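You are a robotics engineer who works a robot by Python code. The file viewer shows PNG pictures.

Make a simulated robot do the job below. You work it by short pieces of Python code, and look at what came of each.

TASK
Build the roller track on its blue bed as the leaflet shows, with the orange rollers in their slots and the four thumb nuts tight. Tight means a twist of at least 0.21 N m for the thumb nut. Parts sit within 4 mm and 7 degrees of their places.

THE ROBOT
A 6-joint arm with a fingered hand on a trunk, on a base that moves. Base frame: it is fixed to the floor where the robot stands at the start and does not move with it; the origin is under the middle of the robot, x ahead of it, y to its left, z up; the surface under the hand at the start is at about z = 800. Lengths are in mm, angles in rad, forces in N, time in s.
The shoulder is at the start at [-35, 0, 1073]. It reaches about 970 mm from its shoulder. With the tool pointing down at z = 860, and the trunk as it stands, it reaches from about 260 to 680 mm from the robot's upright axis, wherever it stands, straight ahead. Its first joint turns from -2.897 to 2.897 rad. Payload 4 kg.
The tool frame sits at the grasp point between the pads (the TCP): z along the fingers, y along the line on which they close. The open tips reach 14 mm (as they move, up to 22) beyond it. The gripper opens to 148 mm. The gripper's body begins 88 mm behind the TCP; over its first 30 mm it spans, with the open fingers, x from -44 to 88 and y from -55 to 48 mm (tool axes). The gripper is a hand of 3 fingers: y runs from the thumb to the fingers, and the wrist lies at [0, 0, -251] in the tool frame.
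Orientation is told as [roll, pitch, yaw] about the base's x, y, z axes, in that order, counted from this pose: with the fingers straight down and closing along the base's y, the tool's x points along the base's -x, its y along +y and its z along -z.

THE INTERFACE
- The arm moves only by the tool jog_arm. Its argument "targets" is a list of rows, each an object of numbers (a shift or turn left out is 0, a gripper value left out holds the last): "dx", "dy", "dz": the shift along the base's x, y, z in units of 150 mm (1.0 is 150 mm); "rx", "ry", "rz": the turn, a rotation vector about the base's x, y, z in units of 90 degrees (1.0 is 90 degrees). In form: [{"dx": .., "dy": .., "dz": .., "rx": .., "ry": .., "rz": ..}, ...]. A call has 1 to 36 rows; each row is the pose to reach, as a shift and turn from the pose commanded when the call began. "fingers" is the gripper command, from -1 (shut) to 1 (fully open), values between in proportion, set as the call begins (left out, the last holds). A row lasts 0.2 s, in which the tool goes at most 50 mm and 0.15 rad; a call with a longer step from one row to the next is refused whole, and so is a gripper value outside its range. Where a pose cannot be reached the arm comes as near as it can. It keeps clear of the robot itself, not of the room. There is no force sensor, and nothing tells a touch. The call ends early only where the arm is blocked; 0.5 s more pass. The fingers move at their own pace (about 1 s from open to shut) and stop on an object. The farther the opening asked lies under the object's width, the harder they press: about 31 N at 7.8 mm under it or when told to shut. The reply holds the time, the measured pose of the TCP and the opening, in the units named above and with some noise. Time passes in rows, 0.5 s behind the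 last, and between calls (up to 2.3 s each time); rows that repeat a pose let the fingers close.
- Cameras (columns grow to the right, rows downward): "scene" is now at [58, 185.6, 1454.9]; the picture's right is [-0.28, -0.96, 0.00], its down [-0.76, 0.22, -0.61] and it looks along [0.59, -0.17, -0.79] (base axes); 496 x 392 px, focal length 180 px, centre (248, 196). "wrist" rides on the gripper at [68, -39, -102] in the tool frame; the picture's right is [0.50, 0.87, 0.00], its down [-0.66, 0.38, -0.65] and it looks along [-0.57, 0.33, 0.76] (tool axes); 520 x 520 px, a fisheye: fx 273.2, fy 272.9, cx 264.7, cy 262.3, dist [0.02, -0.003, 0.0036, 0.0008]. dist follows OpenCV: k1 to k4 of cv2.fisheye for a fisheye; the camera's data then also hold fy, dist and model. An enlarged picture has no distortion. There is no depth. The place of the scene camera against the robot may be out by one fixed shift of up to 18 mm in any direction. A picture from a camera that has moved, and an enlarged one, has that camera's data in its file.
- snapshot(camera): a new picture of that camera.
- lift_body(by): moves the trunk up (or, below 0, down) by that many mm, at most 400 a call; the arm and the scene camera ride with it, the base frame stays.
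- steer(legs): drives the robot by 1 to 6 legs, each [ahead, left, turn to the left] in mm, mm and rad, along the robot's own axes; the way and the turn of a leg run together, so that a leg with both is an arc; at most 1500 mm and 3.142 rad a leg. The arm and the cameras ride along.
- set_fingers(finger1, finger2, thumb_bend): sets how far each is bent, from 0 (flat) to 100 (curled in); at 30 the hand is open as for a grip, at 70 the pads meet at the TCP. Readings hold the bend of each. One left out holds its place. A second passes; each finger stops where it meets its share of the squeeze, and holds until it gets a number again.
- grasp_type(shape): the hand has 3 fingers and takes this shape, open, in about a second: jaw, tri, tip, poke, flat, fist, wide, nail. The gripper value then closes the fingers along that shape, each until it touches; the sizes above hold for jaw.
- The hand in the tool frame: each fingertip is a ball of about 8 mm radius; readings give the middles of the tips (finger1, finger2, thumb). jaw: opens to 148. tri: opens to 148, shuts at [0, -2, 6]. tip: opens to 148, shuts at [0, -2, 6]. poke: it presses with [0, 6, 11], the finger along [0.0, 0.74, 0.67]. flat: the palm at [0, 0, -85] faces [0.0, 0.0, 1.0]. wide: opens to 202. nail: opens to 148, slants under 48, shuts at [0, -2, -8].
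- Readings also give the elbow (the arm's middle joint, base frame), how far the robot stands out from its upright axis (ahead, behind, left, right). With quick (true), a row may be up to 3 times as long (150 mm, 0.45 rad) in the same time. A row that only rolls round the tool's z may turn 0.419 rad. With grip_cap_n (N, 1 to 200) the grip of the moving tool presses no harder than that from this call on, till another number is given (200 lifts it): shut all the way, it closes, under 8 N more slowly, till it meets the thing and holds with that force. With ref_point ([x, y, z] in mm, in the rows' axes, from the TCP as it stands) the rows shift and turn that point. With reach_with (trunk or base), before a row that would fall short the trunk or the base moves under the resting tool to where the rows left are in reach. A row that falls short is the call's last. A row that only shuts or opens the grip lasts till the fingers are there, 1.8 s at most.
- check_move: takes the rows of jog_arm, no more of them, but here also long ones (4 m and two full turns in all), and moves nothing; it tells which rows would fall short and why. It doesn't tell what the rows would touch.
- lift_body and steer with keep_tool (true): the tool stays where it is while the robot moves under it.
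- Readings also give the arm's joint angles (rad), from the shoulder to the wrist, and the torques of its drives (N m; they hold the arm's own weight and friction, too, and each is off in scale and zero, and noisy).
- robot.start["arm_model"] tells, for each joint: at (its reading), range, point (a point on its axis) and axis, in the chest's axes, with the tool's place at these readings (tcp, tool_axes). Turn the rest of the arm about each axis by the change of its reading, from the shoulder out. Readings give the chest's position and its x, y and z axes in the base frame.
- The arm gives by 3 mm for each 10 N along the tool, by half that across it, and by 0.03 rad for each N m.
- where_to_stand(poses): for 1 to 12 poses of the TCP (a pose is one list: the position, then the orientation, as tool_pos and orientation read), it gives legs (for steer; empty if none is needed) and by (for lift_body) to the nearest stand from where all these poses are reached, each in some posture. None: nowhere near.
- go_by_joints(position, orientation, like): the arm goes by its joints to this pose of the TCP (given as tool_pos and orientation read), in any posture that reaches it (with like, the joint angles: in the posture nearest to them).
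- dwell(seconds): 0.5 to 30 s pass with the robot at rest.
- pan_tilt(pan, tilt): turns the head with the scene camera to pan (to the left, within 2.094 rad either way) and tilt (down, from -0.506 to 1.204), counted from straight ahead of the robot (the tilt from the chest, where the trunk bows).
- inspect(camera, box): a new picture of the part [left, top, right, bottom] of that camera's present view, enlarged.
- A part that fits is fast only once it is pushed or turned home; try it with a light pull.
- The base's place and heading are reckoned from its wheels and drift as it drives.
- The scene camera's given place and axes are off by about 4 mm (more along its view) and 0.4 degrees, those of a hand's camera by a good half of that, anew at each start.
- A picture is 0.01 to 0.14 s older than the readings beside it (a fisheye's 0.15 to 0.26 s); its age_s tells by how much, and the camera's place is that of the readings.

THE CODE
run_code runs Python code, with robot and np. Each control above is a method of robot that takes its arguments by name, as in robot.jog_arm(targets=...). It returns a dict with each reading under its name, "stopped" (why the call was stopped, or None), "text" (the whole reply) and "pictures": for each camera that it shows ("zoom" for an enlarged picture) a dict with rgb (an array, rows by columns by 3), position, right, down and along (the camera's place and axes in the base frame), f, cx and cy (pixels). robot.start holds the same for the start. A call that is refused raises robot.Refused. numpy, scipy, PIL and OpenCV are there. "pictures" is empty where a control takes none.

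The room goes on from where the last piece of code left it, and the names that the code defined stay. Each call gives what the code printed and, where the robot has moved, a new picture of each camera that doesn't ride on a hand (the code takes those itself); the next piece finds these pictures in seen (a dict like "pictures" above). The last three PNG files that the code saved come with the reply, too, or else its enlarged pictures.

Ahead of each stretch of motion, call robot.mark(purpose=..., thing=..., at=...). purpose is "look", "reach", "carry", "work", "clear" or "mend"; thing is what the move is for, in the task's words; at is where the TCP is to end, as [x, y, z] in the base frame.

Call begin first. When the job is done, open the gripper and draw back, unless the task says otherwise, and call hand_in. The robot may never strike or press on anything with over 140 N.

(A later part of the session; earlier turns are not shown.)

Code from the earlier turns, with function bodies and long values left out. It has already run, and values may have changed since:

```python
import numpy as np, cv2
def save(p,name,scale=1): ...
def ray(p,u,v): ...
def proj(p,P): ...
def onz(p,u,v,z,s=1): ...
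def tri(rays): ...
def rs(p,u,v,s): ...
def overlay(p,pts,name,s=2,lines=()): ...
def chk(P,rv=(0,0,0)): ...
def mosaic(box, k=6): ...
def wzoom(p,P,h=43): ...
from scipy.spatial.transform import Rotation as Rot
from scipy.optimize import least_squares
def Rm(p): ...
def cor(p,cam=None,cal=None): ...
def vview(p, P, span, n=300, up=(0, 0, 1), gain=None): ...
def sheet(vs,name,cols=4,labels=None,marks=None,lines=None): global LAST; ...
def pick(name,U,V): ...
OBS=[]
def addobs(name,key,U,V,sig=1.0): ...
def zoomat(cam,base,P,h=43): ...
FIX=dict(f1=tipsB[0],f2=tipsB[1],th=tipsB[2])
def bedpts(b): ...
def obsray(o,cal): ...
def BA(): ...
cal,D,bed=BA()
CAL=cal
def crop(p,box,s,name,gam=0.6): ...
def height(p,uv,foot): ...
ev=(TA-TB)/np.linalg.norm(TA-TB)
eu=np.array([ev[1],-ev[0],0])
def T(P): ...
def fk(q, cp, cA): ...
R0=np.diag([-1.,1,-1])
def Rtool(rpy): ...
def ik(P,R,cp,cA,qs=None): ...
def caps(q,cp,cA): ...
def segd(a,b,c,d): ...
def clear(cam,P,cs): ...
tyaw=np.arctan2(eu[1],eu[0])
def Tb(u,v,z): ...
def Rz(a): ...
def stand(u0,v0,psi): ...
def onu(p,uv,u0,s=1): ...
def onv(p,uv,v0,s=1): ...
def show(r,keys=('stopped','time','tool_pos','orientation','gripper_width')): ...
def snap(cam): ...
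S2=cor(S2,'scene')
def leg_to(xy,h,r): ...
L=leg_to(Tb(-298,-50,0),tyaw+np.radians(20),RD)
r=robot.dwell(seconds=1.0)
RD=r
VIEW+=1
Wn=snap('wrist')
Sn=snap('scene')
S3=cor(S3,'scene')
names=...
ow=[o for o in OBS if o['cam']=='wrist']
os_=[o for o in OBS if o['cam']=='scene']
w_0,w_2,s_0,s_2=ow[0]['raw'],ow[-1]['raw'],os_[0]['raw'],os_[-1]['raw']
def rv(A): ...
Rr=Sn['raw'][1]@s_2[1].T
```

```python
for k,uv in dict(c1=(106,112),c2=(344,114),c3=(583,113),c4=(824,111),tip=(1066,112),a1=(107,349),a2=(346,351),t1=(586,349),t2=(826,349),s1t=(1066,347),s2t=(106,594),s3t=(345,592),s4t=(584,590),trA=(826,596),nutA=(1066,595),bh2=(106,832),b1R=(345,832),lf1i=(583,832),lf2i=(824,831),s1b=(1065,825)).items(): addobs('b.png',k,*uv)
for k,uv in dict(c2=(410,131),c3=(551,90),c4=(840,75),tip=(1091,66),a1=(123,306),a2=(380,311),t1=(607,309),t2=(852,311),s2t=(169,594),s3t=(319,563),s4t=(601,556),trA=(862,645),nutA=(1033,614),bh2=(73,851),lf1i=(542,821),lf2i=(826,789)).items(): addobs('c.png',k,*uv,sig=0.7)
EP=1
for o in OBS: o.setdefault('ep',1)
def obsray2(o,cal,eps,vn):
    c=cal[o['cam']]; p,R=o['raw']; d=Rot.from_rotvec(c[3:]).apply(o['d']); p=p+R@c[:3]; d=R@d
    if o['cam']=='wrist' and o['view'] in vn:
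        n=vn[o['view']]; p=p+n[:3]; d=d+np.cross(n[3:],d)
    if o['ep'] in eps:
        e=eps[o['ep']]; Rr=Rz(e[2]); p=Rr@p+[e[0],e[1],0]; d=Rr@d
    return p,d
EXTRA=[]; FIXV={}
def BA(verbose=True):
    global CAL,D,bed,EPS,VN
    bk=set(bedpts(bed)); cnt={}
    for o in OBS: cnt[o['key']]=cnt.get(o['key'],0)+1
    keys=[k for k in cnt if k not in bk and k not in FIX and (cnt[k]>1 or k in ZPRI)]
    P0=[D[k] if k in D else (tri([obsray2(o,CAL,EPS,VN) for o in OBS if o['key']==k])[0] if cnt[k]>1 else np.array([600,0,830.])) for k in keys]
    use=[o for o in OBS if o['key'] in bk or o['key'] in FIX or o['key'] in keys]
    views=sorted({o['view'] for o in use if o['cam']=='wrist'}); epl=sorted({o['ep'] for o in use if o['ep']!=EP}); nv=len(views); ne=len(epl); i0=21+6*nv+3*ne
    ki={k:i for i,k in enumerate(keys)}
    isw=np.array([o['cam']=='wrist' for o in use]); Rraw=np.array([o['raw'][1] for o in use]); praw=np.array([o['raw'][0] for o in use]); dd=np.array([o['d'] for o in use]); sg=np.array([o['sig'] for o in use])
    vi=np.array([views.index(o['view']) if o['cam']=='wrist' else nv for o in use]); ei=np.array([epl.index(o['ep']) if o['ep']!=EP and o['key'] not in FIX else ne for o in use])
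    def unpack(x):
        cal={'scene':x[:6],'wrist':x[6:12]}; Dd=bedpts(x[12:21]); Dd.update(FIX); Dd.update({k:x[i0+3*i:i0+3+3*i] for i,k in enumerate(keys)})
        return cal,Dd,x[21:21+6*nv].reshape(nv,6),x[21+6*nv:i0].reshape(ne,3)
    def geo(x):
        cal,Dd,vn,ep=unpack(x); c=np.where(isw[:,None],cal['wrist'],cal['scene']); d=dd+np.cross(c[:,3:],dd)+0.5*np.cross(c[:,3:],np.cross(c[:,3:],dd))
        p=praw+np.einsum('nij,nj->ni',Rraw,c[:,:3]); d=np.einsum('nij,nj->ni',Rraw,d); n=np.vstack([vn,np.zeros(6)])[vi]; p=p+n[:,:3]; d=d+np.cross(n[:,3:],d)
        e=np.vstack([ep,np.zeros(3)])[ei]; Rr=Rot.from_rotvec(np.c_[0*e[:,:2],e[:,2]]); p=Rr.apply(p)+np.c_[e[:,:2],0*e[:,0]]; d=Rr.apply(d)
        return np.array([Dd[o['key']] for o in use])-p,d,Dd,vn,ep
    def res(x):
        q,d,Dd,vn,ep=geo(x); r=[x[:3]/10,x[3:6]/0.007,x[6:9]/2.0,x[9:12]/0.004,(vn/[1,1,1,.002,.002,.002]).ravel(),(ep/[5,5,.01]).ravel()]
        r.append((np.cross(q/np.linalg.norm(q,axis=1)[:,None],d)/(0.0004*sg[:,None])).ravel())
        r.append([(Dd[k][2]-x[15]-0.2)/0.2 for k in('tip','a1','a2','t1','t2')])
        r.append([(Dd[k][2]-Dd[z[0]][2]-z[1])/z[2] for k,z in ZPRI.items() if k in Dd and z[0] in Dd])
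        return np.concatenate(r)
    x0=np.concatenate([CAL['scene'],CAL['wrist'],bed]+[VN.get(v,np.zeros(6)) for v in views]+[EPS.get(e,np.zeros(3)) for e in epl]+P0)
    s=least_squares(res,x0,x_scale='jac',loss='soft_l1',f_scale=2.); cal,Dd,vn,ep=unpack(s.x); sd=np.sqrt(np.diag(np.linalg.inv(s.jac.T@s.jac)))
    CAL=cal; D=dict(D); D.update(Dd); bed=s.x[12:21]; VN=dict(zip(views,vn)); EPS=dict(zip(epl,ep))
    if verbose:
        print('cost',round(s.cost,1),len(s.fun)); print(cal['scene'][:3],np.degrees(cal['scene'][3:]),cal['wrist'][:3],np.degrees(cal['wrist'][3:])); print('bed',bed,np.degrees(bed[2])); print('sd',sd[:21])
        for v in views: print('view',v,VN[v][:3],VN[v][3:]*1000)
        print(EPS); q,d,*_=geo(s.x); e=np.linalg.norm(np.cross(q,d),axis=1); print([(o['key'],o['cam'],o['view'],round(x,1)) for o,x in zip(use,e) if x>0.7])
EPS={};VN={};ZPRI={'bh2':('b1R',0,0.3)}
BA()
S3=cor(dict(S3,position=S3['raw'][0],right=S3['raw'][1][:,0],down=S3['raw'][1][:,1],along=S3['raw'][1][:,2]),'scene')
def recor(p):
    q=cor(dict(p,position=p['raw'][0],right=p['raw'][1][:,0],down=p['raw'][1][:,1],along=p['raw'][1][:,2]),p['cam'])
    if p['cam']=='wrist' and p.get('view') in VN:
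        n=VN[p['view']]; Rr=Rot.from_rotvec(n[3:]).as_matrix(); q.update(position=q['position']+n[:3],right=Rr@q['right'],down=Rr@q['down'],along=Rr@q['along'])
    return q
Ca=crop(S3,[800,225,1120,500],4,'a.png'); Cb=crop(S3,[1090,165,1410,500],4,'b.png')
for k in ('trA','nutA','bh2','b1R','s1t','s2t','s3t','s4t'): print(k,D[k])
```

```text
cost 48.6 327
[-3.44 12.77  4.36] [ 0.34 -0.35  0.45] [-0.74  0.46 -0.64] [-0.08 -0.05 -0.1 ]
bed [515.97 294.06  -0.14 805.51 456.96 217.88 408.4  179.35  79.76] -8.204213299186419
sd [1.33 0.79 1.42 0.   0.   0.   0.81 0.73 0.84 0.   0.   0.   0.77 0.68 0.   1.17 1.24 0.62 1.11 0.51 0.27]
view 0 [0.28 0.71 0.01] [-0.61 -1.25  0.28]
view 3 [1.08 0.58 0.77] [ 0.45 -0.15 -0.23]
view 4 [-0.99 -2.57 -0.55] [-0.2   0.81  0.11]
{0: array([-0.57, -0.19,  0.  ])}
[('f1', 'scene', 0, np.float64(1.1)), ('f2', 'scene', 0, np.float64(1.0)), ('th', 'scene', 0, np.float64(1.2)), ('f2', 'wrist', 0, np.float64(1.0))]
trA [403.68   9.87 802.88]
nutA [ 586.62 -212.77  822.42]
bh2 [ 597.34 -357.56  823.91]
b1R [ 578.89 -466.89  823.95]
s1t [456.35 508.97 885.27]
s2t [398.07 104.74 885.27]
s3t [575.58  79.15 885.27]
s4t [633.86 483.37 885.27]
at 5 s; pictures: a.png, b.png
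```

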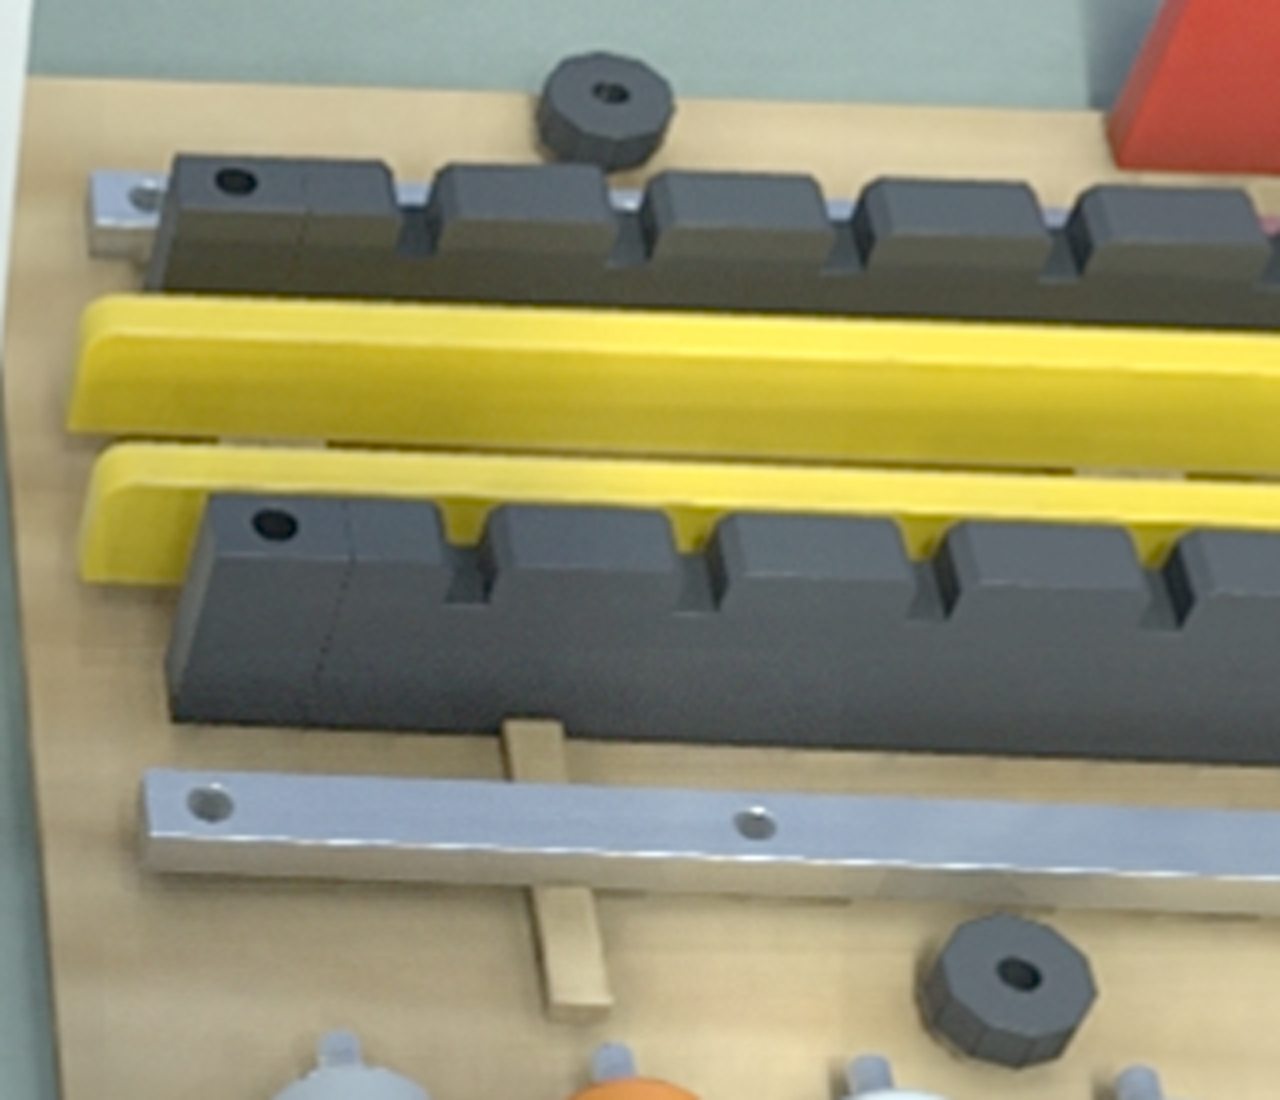

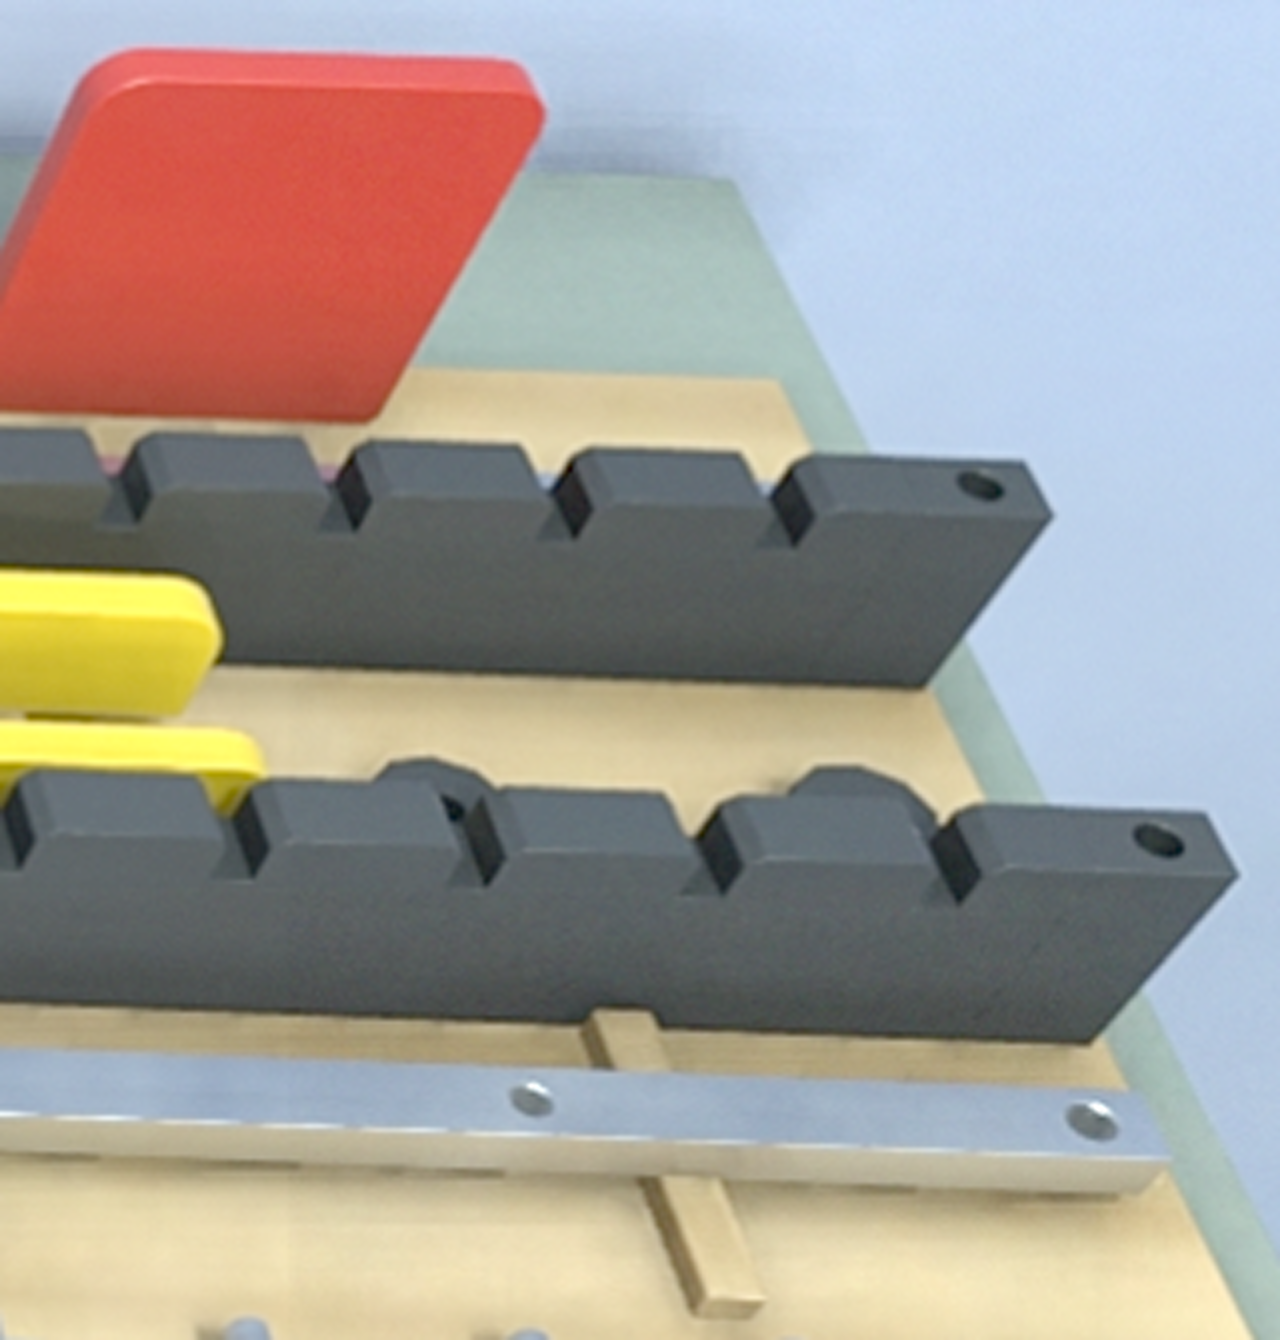

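```python
zt=803.5
TA=D['trA'].copy(); TA[2]=zt
def addp(p,key,U,V,sig=1.0):
    o,d=ray(p,U,V); OBS.append(dict(key=key,cam=p['cam'],raw=p['raw'],d=Rm(p).T@d,sig=sig,view=p.get('view',0),ep=EP))
for nm,(pL,fL,tL,bL,hL,fR,tR,bR,hR) in dict(r1=(Ca,(173,722),(196,556),(210,492),(274,525),(1090,1044),(1238,875),(1204,811),(1159,840)),r2=(Ca,None,(163,206),(176,154),(236,181),(926,688),(1053,516),(1022,460),(981,486))).items():
    f=onz(Cb,*fR,zt); t=height(Cb,tR,f); print(nm,'R foot',T(f),'top',T(t))
    if fL: f=onz(Ca,*fL,zt); t=height(Ca,tL,f); print(nm,'L foot',T(f),'top',T(t))
    for z in (855,857,859):
        a=onz(Ca,*hL,z); b=onz(Cb,*hR,z); print('  ',z,T(a),T(b),np.linalg.norm(a-b),'w',T(onz(Ca,*bL,z))[0]-T(onz(Ca,*tL,z))[0],'len',T(onz(Ca,*tL,z))[1]-T(onz(Cb,*tR,z))[1])
for z in (821,823,825):
    a=onz(Ca,210,803,z); b=onz(Cb,1092,1119,z); print('bar',z,T(a),T(b),np.linalg.norm(a-b),T(onz(Ca,755,822,z)),T(onz(Cb,532,1098,z)))
print('guide1 low corner',T(onz(Ca,82,581,817)),'guide2',T(onz(Ca,68,431,817)),T(onz(Cb,182,715,817)))
for p,uv,u0 in [(Ca,(135,488),328),(Ca,(125,336),370),(Cb,(190,617),370),(Cb,(150,82),477),(Cb,(500,93),477)]: print(T(onu(p,uv,u0)))
print('red',T(onz(Ca,1120,166,zt)),T(onz(Cb,372,422,zt)))
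print('nuts',T(onz(Ca,610,91,822)),T(onz(Ca,1018,973,822)),T(onz(Cb,443,802,822)))
Cc=vview(zoomat('wrist',recor(Wn),Tb(330,-150,830),90),Tb(330,-150,830),330,1100); save(Cc,'a.png')
```

```text
r1 R foot [ 290.74 -465.33  803.5 ] top [ 290.83 -465.24  857.41]
r1 L foot [291.39 -30.73 803.5 ] top [292.58 -26.54 855.  ]
   855 [302.1  -43.44 855.  ] [ 301.91 -455.35  855.  ] 411.90963418619606 w 18.27428456766671 len 440.92575412022904
   857 [300.23 -42.86 857.  ] [ 300.04 -453.53  857.  ] 410.6677071450006 w 18.21918673484265 len 439.5963421042093
   859 [298.35 -42.29 859.  ] [ 298.16 -451.72  859.  ] 409.42578010380527 w 18.16408890201825 len 438.26693008818984
r2 R foot [ 394.43 -467.83  803.5 ] top [ 394.74 -467.47  856.69]
   855 [406.06 -45.45 855.  ] [ 405.31 -456.99  855.  ] 411.545713151412 w 17.035525866216176 len 440.4398691614371
   857 [403.87 -44.87 857.  ] [ 403.13 -455.17  857.  ] 410.3048833493594 w 16.984162949502604 len 439.1119221115634
   859 [401.68 -44.29 859.  ] [ 400.94 -453.35  859.  ] 409.0640535473069 w 16.932800032788975 len 437.7839750616896
bar 821 [254.76 -32.13 821.  ] [ 255.8  -443.33  821.  ] 411.1964544788289 [ 255.39 -143.52  821.  ] [ 255.56 -332.17  821.  ]
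bar 823 [253.11 -31.62 823.  ] [ 254.15 -441.64  823.  ] 410.0171251802275 [ 253.74 -142.69  823.  ] [ 253.91 -330.8   823.  ]
bar 825 [251.47 -31.11 825.  ] [ 252.5  -439.94  825.  ] 408.837795881626 [ 252.09 -141.85  825.  ] [ 252.26 -329.42  825.  ]
guide1 low corner [319.09 -11.14 817.  ] guide2 [364.16 -11.32 817.  ] [ 364.52 -290.64  817.  ]
[328.   -19.86 837.38]
[370.   -20.38 841.36]
[ 370.   -284.26  841.74]
[ 477.   -279.52  900.95]
[ 477.   -355.41  900.74]
red [ 477.88 -271.73  803.5 ] [ 476.95 -368.06  803.5 ]
nuts [ 477.69 -146.38  822.  ] [ 218.09 -188.91  822.  ] [ 336.38 -336.88  822.  ]
at 5 s; pictures: a.png
```

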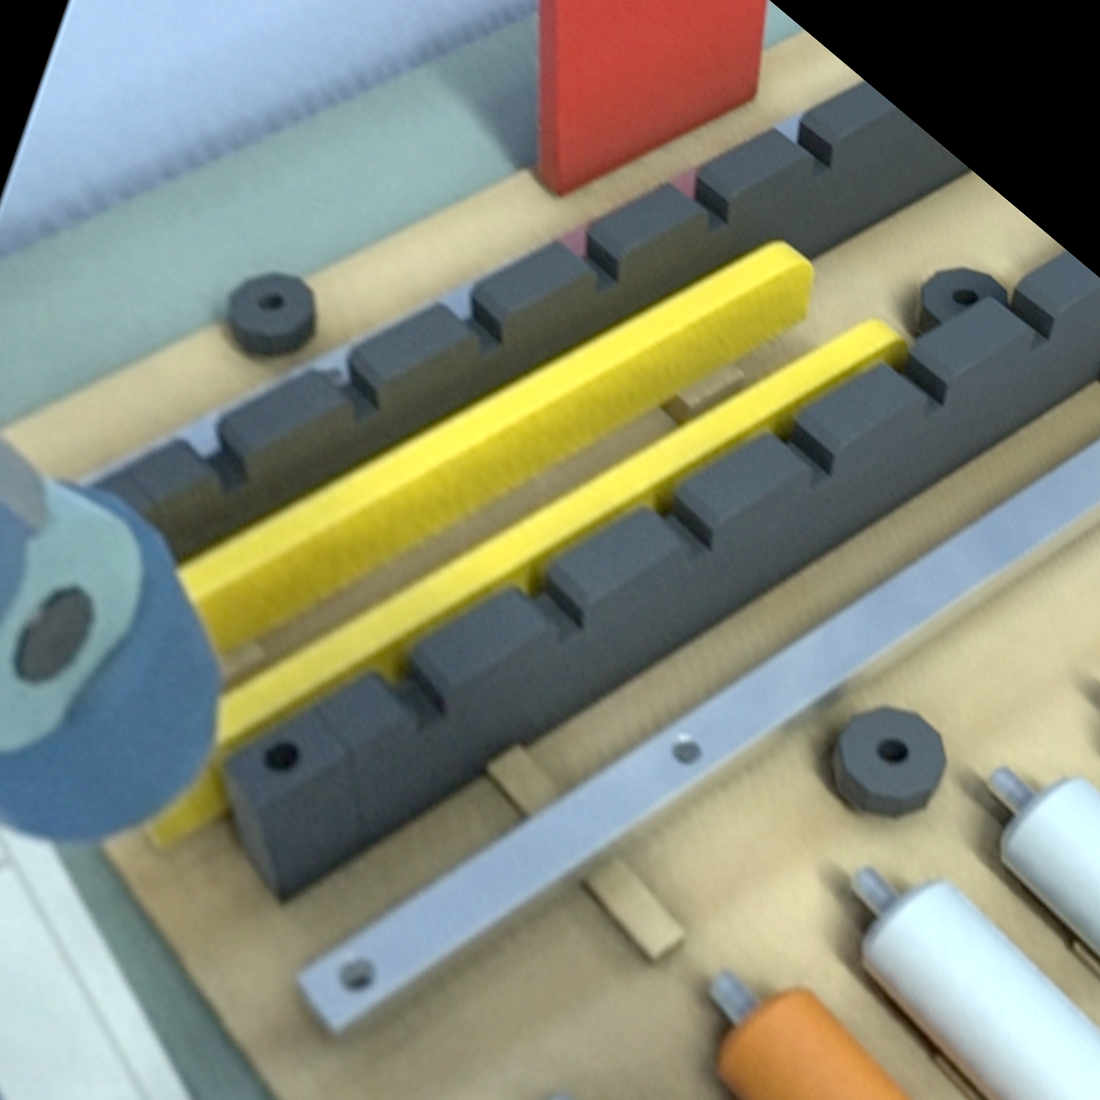

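```python
import re,json
def cmdpos(Rc):
    acc=[]
    ft=np.array(RD['fingertips'])
    for s in (0,.25,.5,.75):
        t=robot.check_move(targets=[dict(dx=s/150,dy=s/150,dz=s/150)])['text']; acc.append(np.array(json.loads(t[t.index('[['):t.index(']]')+2]))-s)
    a=np.mean(acc,0); return (a-ft@Rc.T).mean(0),a
P_,a_=cmdpos(Rtool([0,0,0.177])); print(P_,a_)
ft=np.array(RD['fingertips']); Rc=Rot.align_vectors(a_-a_.mean(0),ft-ft.mean(0))[0].as_matrix(); print(Rot.from_matrix(Rc@R0).as_euler('xyz')*1000)
CP=P_.copy(); CR=Rtool([0,0,Rot.from_matrix(Rc@R0).as_euler('xyz')[2]])
def plan(wps,acc=13,P0=None,Rs=None):
    # wps: (P,R,speed mm/row,blend mm); R None holds
    P0=CP if P0 is None else P0; Rs=CR if Rs is None else Rs
    X=[np.r_[P0,0,0,0]]; V=[]; B=[0]; Rp=Rs
    for w in wps:
        Rn=Rp if w[1] is None else w[1]; Rp=Rn; X.append(np.r_[w[0],320*rv(Rn@Rs.T)]); V.append(w[2]); B.append(w[3] if len(w)>3 else 0)
    X=np.array(X); nrm=lambda d: np.maximum(np.linalg.norm(d[...,:3],axis=-1),np.linalg.norm(d[...,3:],axis=-1))
    Ls=nrm(np.diff(X,axis=0))+1e-9; pts=[X[0]]; vl=[V[0]]; cur=X[0]
    for i in range(1,len(X)):
        b=0 if i==len(X)-1 else min(B[i],Ls[i-1]*.98-nrm(cur-X[i-1]),Ls[i]*.6)
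        b=max(b,0); a=X[i]+(X[i-1]-X[i])*b/Ls[i-1]
        for s in np.linspace(0,1,200)[1:]: pts.append(cur+(a-cur)*s); vl.append(V[i-1])
        cur=a
        if b>0:
            c=X[i]+(X[i+1]-X[i])*b/Ls[i]
            for s in np.linspace(0,1,100)[1:]: pts.append((1-s)**2*a+2*s*(1-s)*X[i]+s*s*c); vl.append(min(V[i-1]+(V[i]-V[i-1])*s,np.sqrt(acc*b*1.5)+8))
            cur=c
        elif i<len(X)-1:
            d1=X[i]-X[i-1]; d2=X[i+1]-X[i]
            if d1@d2<0.95*np.linalg.norm(d1)*np.linalg.norm(d2): vl[-1]=1
    pts=np.array(pts); v=np.array(vl,float); ds=nrm(np.diff(pts,axis=0)); v[0]=0; v[-1]=0
    for i in range(1,len(v)): v[i]=min(v[i],np.sqrt(v[i-1]**2+2*acc*ds[i-1]))
    for i in range(len(v)-2,-1,-1): v[i]=min(v[i],np.sqrt(v[i+1]**2+2*acc*0.7*ds[i]))
    t=np.r_[0,np.cumsum(2*ds/np.maximum(v[1:]+v[:-1],1e-9))]; N=max(1,int(np.ceil(t[-1]-0.05))); ts=np.linspace(0,t[-1],N+1)[1:]
    Y=np.array([np.interp(ts,t,pts[:,k]) for k in range(6)]).T
    return [(y[:3],Rot.from_rotvec(y[3:]/320).as_matrix()@Rs) for y in Y]
def rows_of(poses):
    out=[]
    for P,R in poses:
        d=(P-CP)/150; r=rv(R@CR.T)/(np.pi/2); out.append(dict(dx=float(d[0]),dy=float(d[1]),dz=float(d[2]),rx=float(r[0]),ry=float(r[1]),rz=float(r[2])))
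    return out
def gv(w): return float(np.clip(2*w/148-1,-1,1))
LOG=[]
def run(poses,width=None,cap=None,check=True,quiet=False):
    global CP,CR,RD,VIEW
    while poses:
        ch,poses=poses[:36],poses[36:]; rows=rows_of(ch); kw={}
        if check:
            t=robot.check_move(targets=rows)['text']
            if not t.startswith('every row'): raise RuntimeError(t)
        if width is not None: kw['fingers']=gv(width)
        if cap is not None: kw['grip_cap_n']=cap
        r=robot.jog_arm(targets=rows,**kw); RD=r; VIEW+=1; CP,CR=np.array(ch[-1][0],float),ch[-1][1]
        e=np.array(r['tool_pos'])-CP; eo=rv(Rtool(r['orientation'])@CR.T)*1000; LOG.append((r['time'],CP.copy(),CR.copy(),r['tool_pos'],r['orientation'],r['joint angles'],r['joint torques'],r['chest position'],r['chest axes']))
        if not quiet: print('t',r['time'],'rows',len(ch),'cmd',T(CP),'err',np.array([e@eu,e@ev,e[2]]),'mrad',eo.round(0),'w',r['gripper_width'],'tq',r['joint torques'])
        if r['stopped']: print('STOPPED',r['stopped']); print(r['text']); raise RuntimeError('stopped')
    return r
def go(wps,width=None,cap=None,acc=13,**k): return run(plan(wps,acc),width,cap,**k)
def grip(width,cap=None,n=1,**k): return run([(CP,CR)]*n,width,cap,check=False,**k)
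def settle(s=0.5):
    global RD,VIEW
    RD=robot.dwell(seconds=s); VIEW+=1; e=np.array(RD['tool_pos'])-CP; print('settled err',np.array([e@eu,e@ev,e[2]]),'mrad',(rv(Rtool(RD['orientation'])@CR.T)*1000).round(0),'w',RD['gripper_width'],'tq',RD['joint torques'])
RRAIL=Rtool([0,0,tyaw-np.pi/2])
ps=plan([(Tb(300,-300,1010),RRAIL,47,60),(Tb(305.7,-327,925),RRAIL,35)])
print(len(ps),robot.check_move(targets=rows_of(ps))['text'])
print(robot.check_move(targets=rows_of([(Tb(305.7,-327,849),RRAIL),(Tb(305.7,-406,849),RRAIL),(Tb(305.7,-327,940),RRAIL)]))['text'])
cp=np.array(RD['chest position']); cA=np.array(RD['chest axes']); print('shoulder',T(cp+cA.T@[30,0,0]))
for a,b in((1,2),(4,3)):
    P=(D['s%dt'%a]+D['s%dt'%b])/2+[0,0,48]; q,e=ik(P,RRAIL,cp,cA,np.array([0,.3,0,1.7,0,1.2,.7])); cs=caps(q,cp,cA); print(q,[round(clear(S3['position'],D['s%dt'%i]+[0,0,dz],cs)) for i in (a,b) for dz in (0,57)])
```

```text
[ 528.8   108.57 1162.12] [[ 451.38  136.12 1155.88]
 [ 591.12  161.12 1156.38]
 [ 543.12   27.62 1156.12]]
[ -3.65  -4.22 179.7 ]
20 every row is in reach
fingertips at the last pose, as now bent (base frame): [[702.0, -301.0, 919.0], [678.0, -441.0, 919.0], [569.0, -350.0, 919.0]]
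every row is in reach
fingertips at the last pose, as now bent (base frame): [[702.0, -301.0, 934.0], [678.0, -441.0, 934.0], [569.0, -350.0, 934.0]]
shoulder [-316.06  -55.66 1147.5 ]
[-0.54  0.46  0.    1.99 -0.1   0.61  0.97] [39, 48, 10, 6]
[-0.31  0.72  0.    1.45 -0.04  0.88  0.68] [70, 66, -8, -14]
at 5 s; pictures: scene
```

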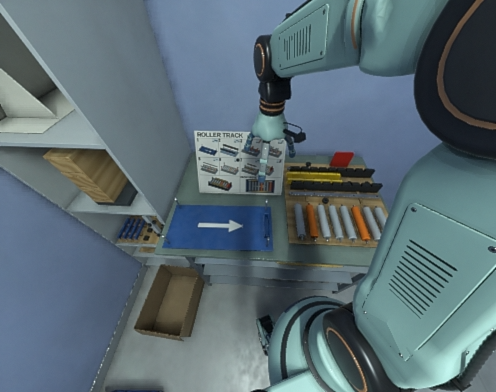

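```python
CR=Rtool([0,-0.0035,0.177])
robot.mark(purpose='reach',thing='first side rail',at=Tb(305.7,-327,849).round().tolist())
r=go([(Tb(300,-300,1010),RRAIL,47,60),(Tb(305.7,-327,915),RRAIL,35)],width=44)
print(r['text'])
Wn=snap('wrist'); Sn=snap('scene'); save(Wn,'a.png',2)
z=zoomat('scene',Sn,Tb(300,-327,880),45); save(z,'b.png',2.4)
```

```text
t 9.4 rows 20 cmd [ 305.7 -327.   915. ] err [ 0.3  -0.05  0.2 ] mrad [ 5. -3.  5.] w 44.1 tq [1.71, -29.25, -0.08, -6.31, 0.05, 0.1, -0.08]
time: 9.4
tool_pos: [650.3, -364.0, 915.2]
orientation: [0.002, 0.005, -1.735]
gripper_width: 44.1
shape: jaw
bend: [58.0, 58.0, 58.0]
fingertips: [[25.2, 14.6, 6.4], [-26.3, 13.9, 5.5], [-0.1, -30.2, 6.7]]
joint angles: [0.768, 1.028, 0.0, 0.918, 0.087, 1.121, -0.461]
joint torques: [1.71, -29.25, -0.08, -6.31, 0.05, 0.1, -0.08]
elbow: [382.1, -179.4, 1280.6]
joints allow a turn about the tool's z of: [3.316, -2.443]
trunk travel left (down, up): [-295.0, 22.0]
robot x, y, heading: [95.1, 13.5, 0.176]
stands out: [533.0, 260.0, 351.0, 538.0]
chest position: [53.4, 2.9, 1150.7]
chest axes: [[0.9786, 0.1758, -0.1067], [-0.1768, 0.9842, 0.0], [0.105, 0.0188, 0.9943]]
head pan, tilt: [-0.286, 0.913]
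at 9 s; pictures: scene, a.png, b.png
```

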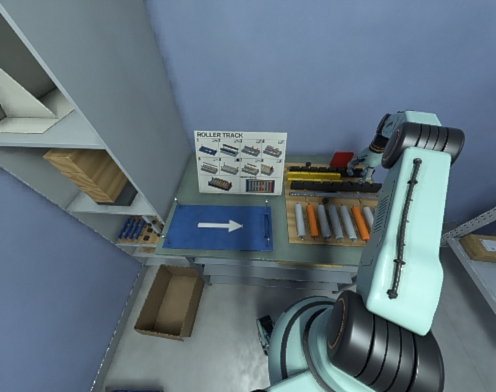

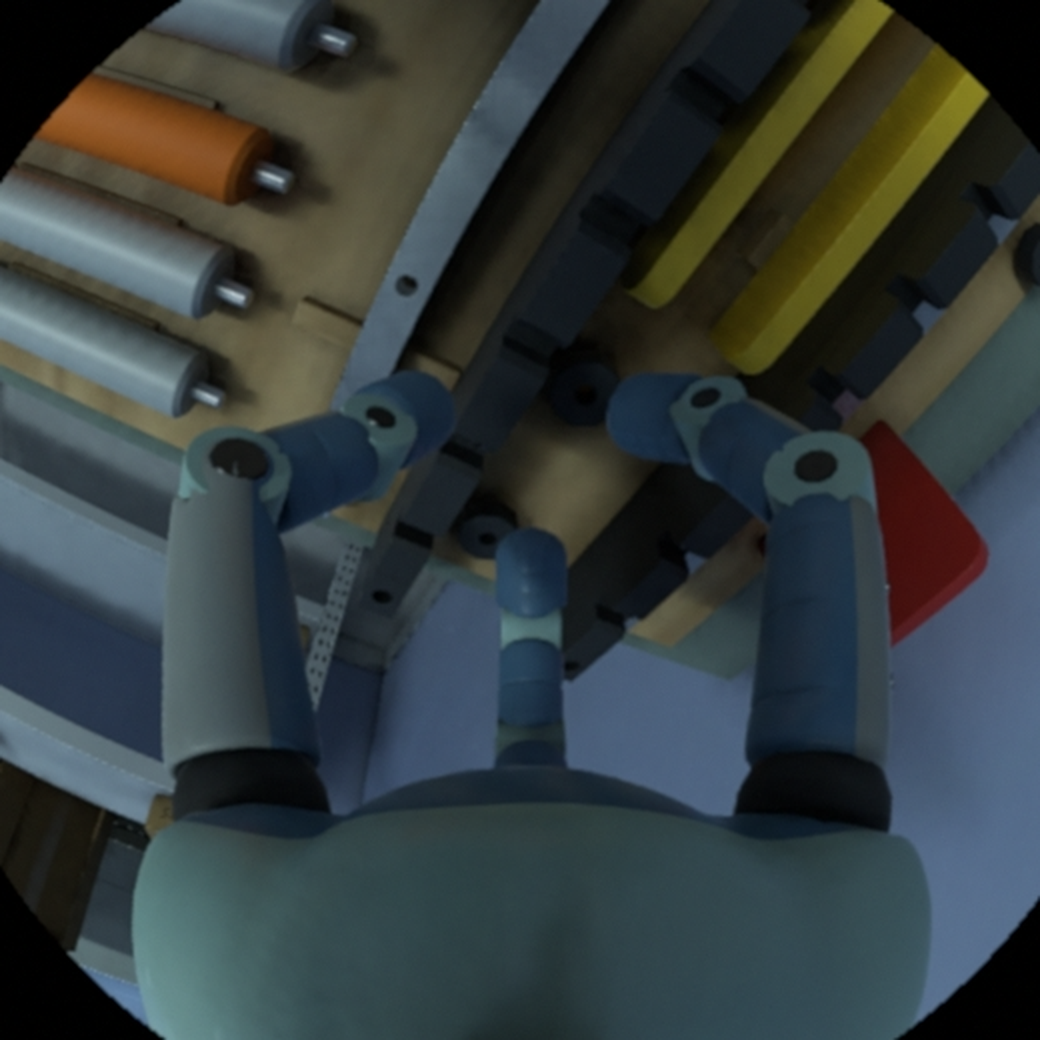

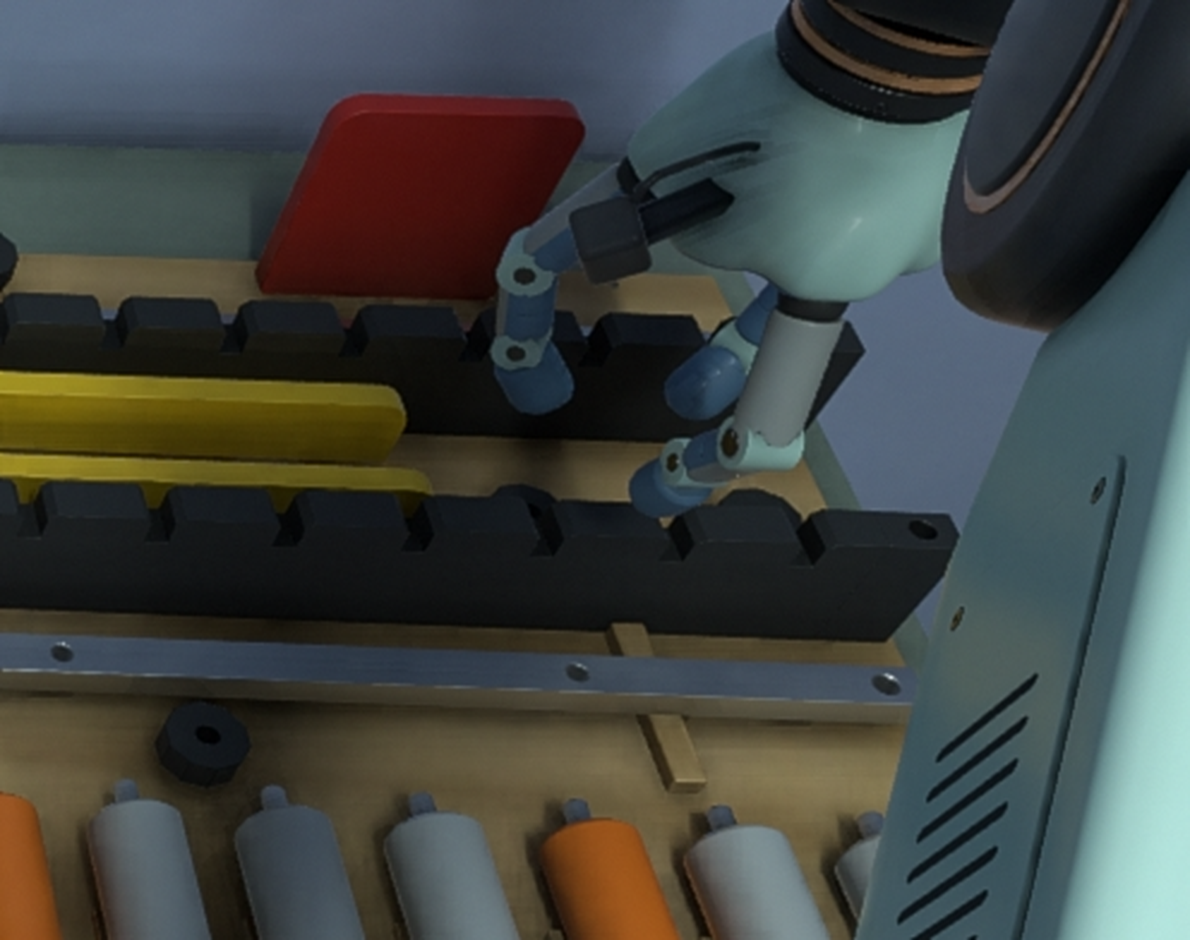

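```python
addp(Ca,'r1L',274,525);addp(Cb,'r1R',1159,840);addp(Ca,'r2L',236,181);addp(Cb,'r2R',981,486);addp(Ca,'nutB',610,91);addp(Ca,'b1L',210,803);addp(Ca,'bh1',755,822)
for k,P in dict(r1R=Tb(300,-453.5,857),r2R=Tb(403,-455,857),nutC=Tb(336.4,-336.9,822),nutD=Tb(336,-431,822),g1R=Tb(320,-291,817),g2R=Tb(364.5,-290.6,817),redL=Tb(477.9,-271.7,803.5),ax5=Tb(195,-259,821),ax6=Tb(195,-313,821),ax7=Tb(195,-363,821),ax8=Tb(195,-415,821)).items(): D.setdefault(k,P)
names=['r1R','r2R','bh2','nutC','nutD','g1R','g2R','redL','ax5','ax6','ax7','ax8']
S3=recor(S3)
sheet([vview(zoomat('wrist',Wn,D[k],50),D[k],50) for k in names],'a.png',labels=names)
sheet([vview(S3,D[k],50) for k in names],'b.png',labels=names)
tipsN=[CP+CR@np.array(t) for t in RD['fingertips']]
sheet([vview(z,t+[0,0,15],90,400) for t in tipsN]+[vview(zoomat('wrist',Wn,t+[0,0,15],80),t+[0,0,15],90,400) for t in tipsN],'c.png',cols=3,marks=[[t] for t in tipsN]*2)
```

```text
at 9 s; pictures: a.png, b.png, c.png
```

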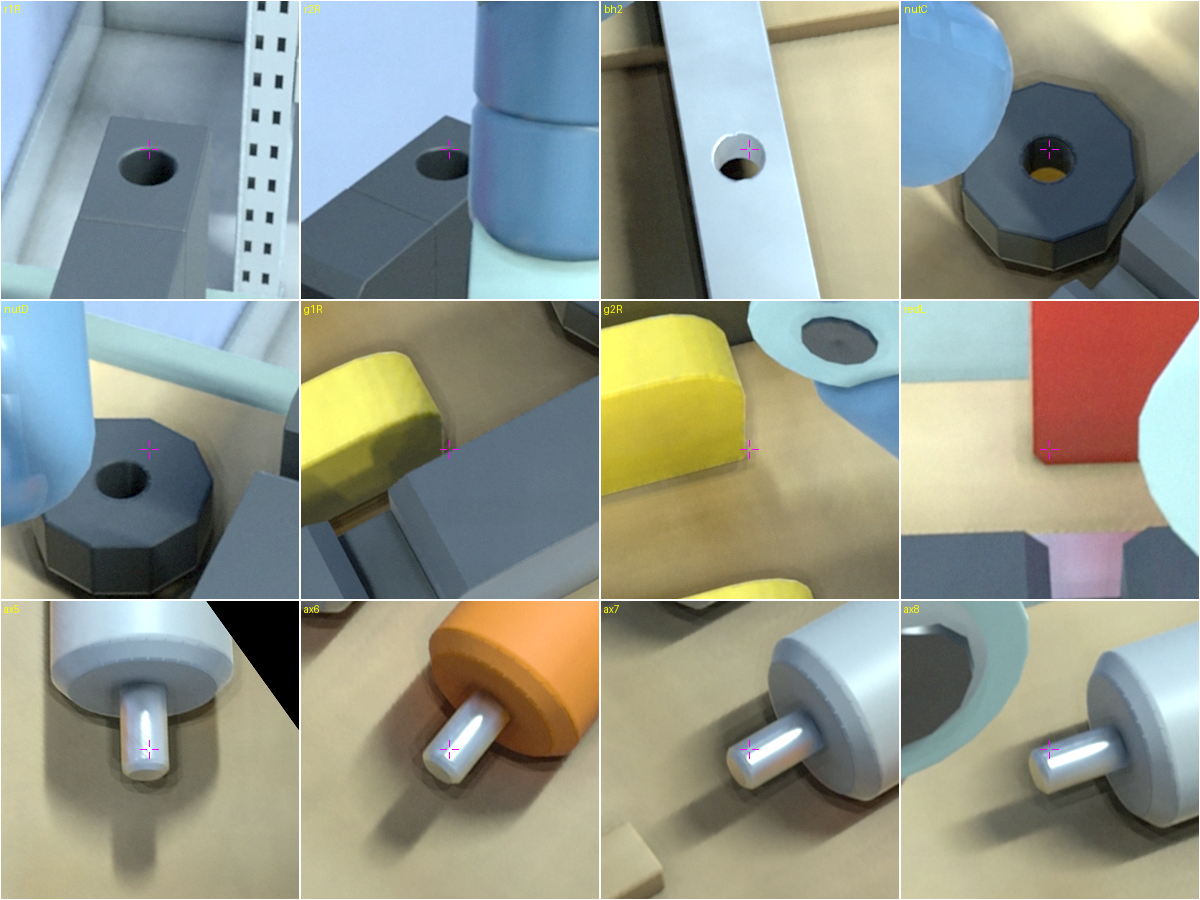

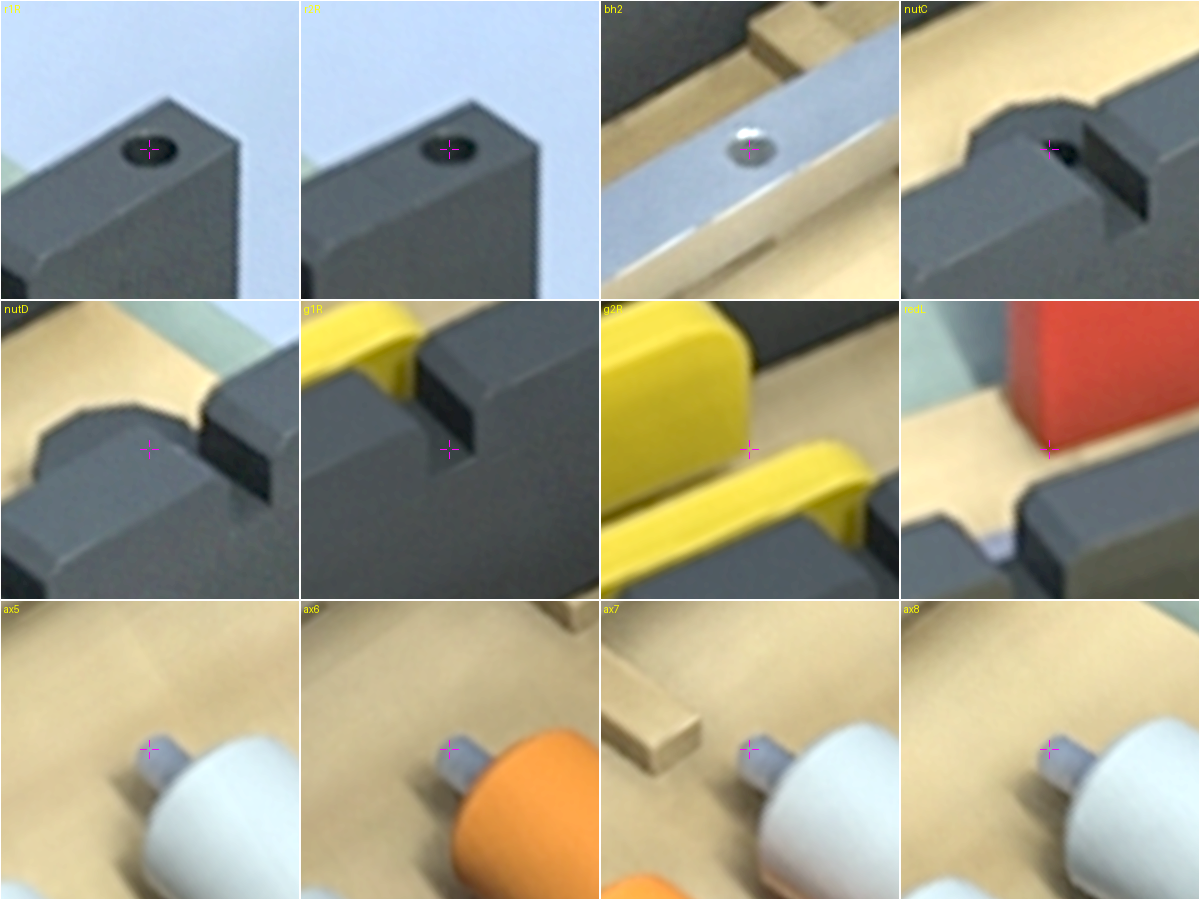

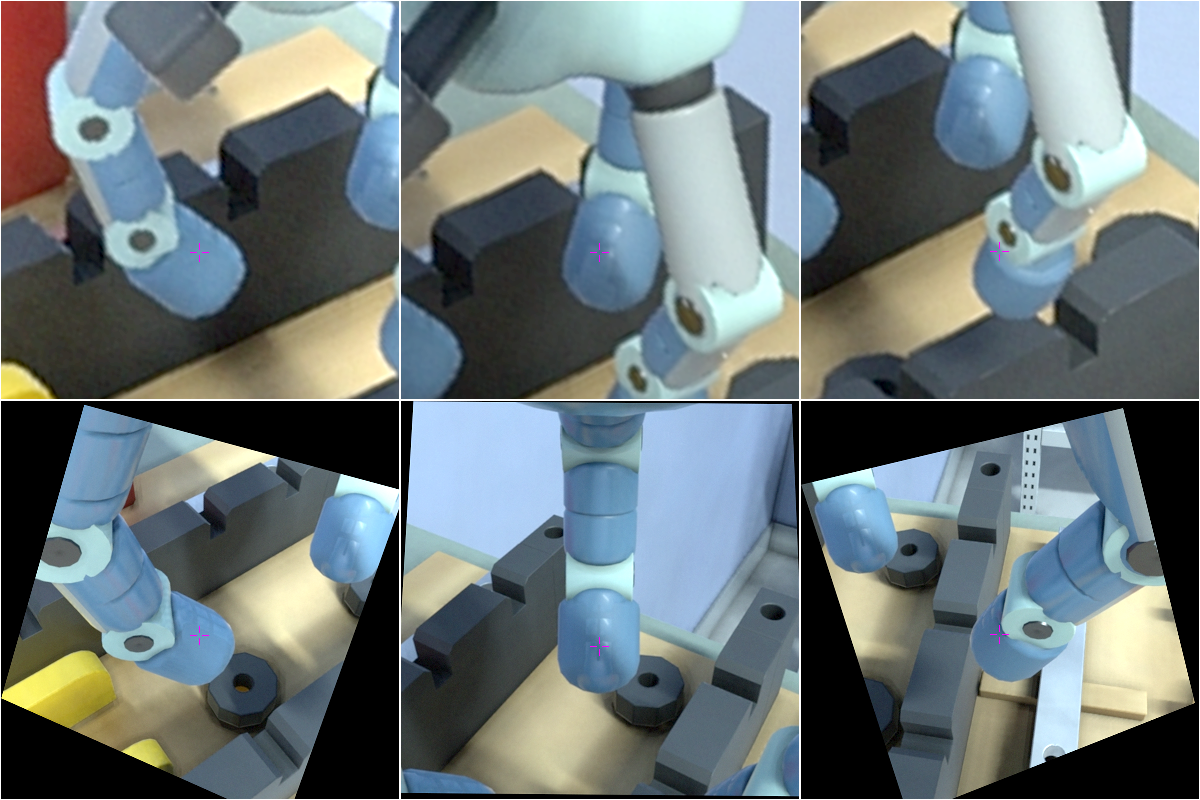

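```python
for k,uv in dict(r1R=(148,166),r2R=(443,163),bh2=(739,156),nutC=(1049,158),nutD=(121,479),g2R=(746,458),redL=(1045,465)).items(): addobs('a.png',k,*uv,sig=1.5)
for k,uv in dict(nutC=(1053,151),g2R=(749,449),redL=(1049,453)).items(): addobs('b.png',k,*uv,sig=2)
for o in OBS: o.setdefault('ep',EP)
ZPRI.update(nutD=('nutA',0,.1),nutC=('nutA',0,.1),nutB=('nutA',0,.1),r1L=('r1R',0,.1),r2L=('r1R',0,.1),r2R=('r1R',0,.1),b1L=('b1R',0,.2),bh1=('b1R',0,.2),redL=('trA',0.3,.5))
BA()
for k in ('trA','r1L','r1R','r2L','r2R','b1L','bh1','bh2','b1R','nutA','nutB','nutC','nutD','g2R','redL','s1t','s2t','s3t','s4t'): print(k,T(D[k]))
print(np.linalg.norm(D['r1L']-D['r1R']),np.linalg.norm(D['b1L']-D['b1R']))
Wr=recor(Wn); print('camera from command',CP+CR@[68,-39,-102],'fit',Wr['position'],'raw',Wn['raw'][0])
```

```text
cost 53.5 405
[-3.07 12.98  3.31] [ 0.33 -0.4   0.4 ] [-1.08  0.86 -1.08] [-0.1  -0.01 -0.13]
bed [515.88 294.59  -0.14 804.57 458.08 218.38 409.43 179.78  79.93] -8.141545363587074
sd [1.06 0.72 1.14 0.   0.   0.   0.67 0.71 0.78 0.   0.   0.   0.75 0.63 0.   1.   0.97 0.49 0.87 0.4  0.24]
view 0 [ 0.26  0.81 -0.63] [-0.7  -1.06  0.54]
view 3 [1.11 0.64 0.37] [0.4  0.19 0.04]
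view 4 [-1.11 -2.48 -1.  ] [-0.38  1.02  0.32]
view 5 [-0.25 -0.1   2.16] [-0.83 -0.22 -0.51]
{0: array([-0.81, -0.42,  0.  ])}
[('f1', 'scene', 0, np.float64(1.2)), ('f2', 'scene', 0, np.float64(1.3)), ('th', 'scene', 0, np.float64(1.2)), ('f2', 'wrist', 0, np.float64(1.0)), ('th', 'wrist', 0, np.float64(0.8))]
trA [  0.01  -0.29 801.87]
r1L [299.56 -42.43 857.6 ]
r1R [ 299.67 -452.54  857.6 ]
r2L [403.18 -44.31 857.6 ]
r2R [ 403.28 -454.44  857.6 ]
b1L [253.34 -31.52 822.5 ]
bh1 [ 253.96 -142.62  822.5 ]
bh2 [ 254.02 -330.81  822.45]
b1R [ 254.35 -441.96  822.5 ]
nutA [ 218.62 -189.27  821.27]
nutB [ 478.68 -146.26  821.27]
nutC [ 336.31 -337.54  821.27]
nutD [ 338.8  -426.61  821.27]
g2R [ 363.95 -290.4   817.43]
redL [ 478.1  -271.41  802.18]
s1t [-32.67 501.76 884.49]
s2t [-21.64  92.48 884.49]
s3t [158.08  97.32 884.49]
s4t [147.05 506.6  884.49]
410.1043709663977 410.4436564603928
camera from command [ 623.01 -290.31 1017.  ] fit [ 620.41 -292.54 1018.44] raw [ 621.7 -292.1 1014.9]
at 9 s; pictures: none, as the robot has not moved
```

```python
print(robot.check_move(targets=rows_of([(Tb(305.3,-420,845),RRAIL)]))['text'].split('\n')[0])
go([(Tb(305.3,-336,880),RRAIL,25,15),(Tb(305.3,-336,844),RRAIL,14)])
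r=grip(0,n=1); print(r['text'])
Wn=snap('wrist'); Sn=snap('scene'); save(Wn,'a.png',2)
z=zoomat('scene',Sn,Tb(300,-300,850),45); save(z,'b.png',2.4)
```

```text
every row is in reach
t 11.1 rows 6 cmd [ 305.3 -336.   844. ] err [-0.33 -1.07 -0.5 ] mrad [ 2. -3.  5.] w 44.1 tq [1.76, -28.64, 0.46, -6.23, 0.0, 0.21, -0.03]
t 12.4 rows 1 cmd [ 305.3 -336.   844. ] err [ 0.03 -0.8  -0.7 ] mrad [ 2. -3.  5.] w 23.5 tq [2.37, -28.92, -0.47, -6.17, -0.1, 0.13, -0.06]
time: 12.4
tool_pos: [648.0, -373.5, 843.3]
orientation: [0.003, 0.003, -1.735]
gripper_width: 23.5
shape: jaw
bend: [64.0, 62.0, 63.0]
fingertips: [[15.5, 9.7, 7.2], [-18.9, 11.8, 6.3], [0.1, -22.2, 5.8]]
joint angles: [0.771, 1.152, 0.0, 0.878, 0.093, 1.037, -0.473]
joint torques: [2.37, -28.92, -0.47, -6.17, -0.1, 0.13, -0.06]
elbow: [391.2, -190.8, 1238.1]
joints allow a turn about the tool's z of: [3.491, -2.443]
trunk travel left (down, up): [-295.0, 22.0]
robot x, y, heading: [95.1, 13.5, 0.176]
stands out: [528.0, 260.0, 351.0, 540.0]
chest position: [53.5, 3.0, 1150.7]
chest axes: [[0.9786, 0.1759, -0.1067], [-0.1769, 0.9842, -0.0001], [0.105, 0.0189, 0.9943]]
head pan, tilt: [-0.286, 0.913]
at 12 s; pictures: scene, a.png, b.png
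```

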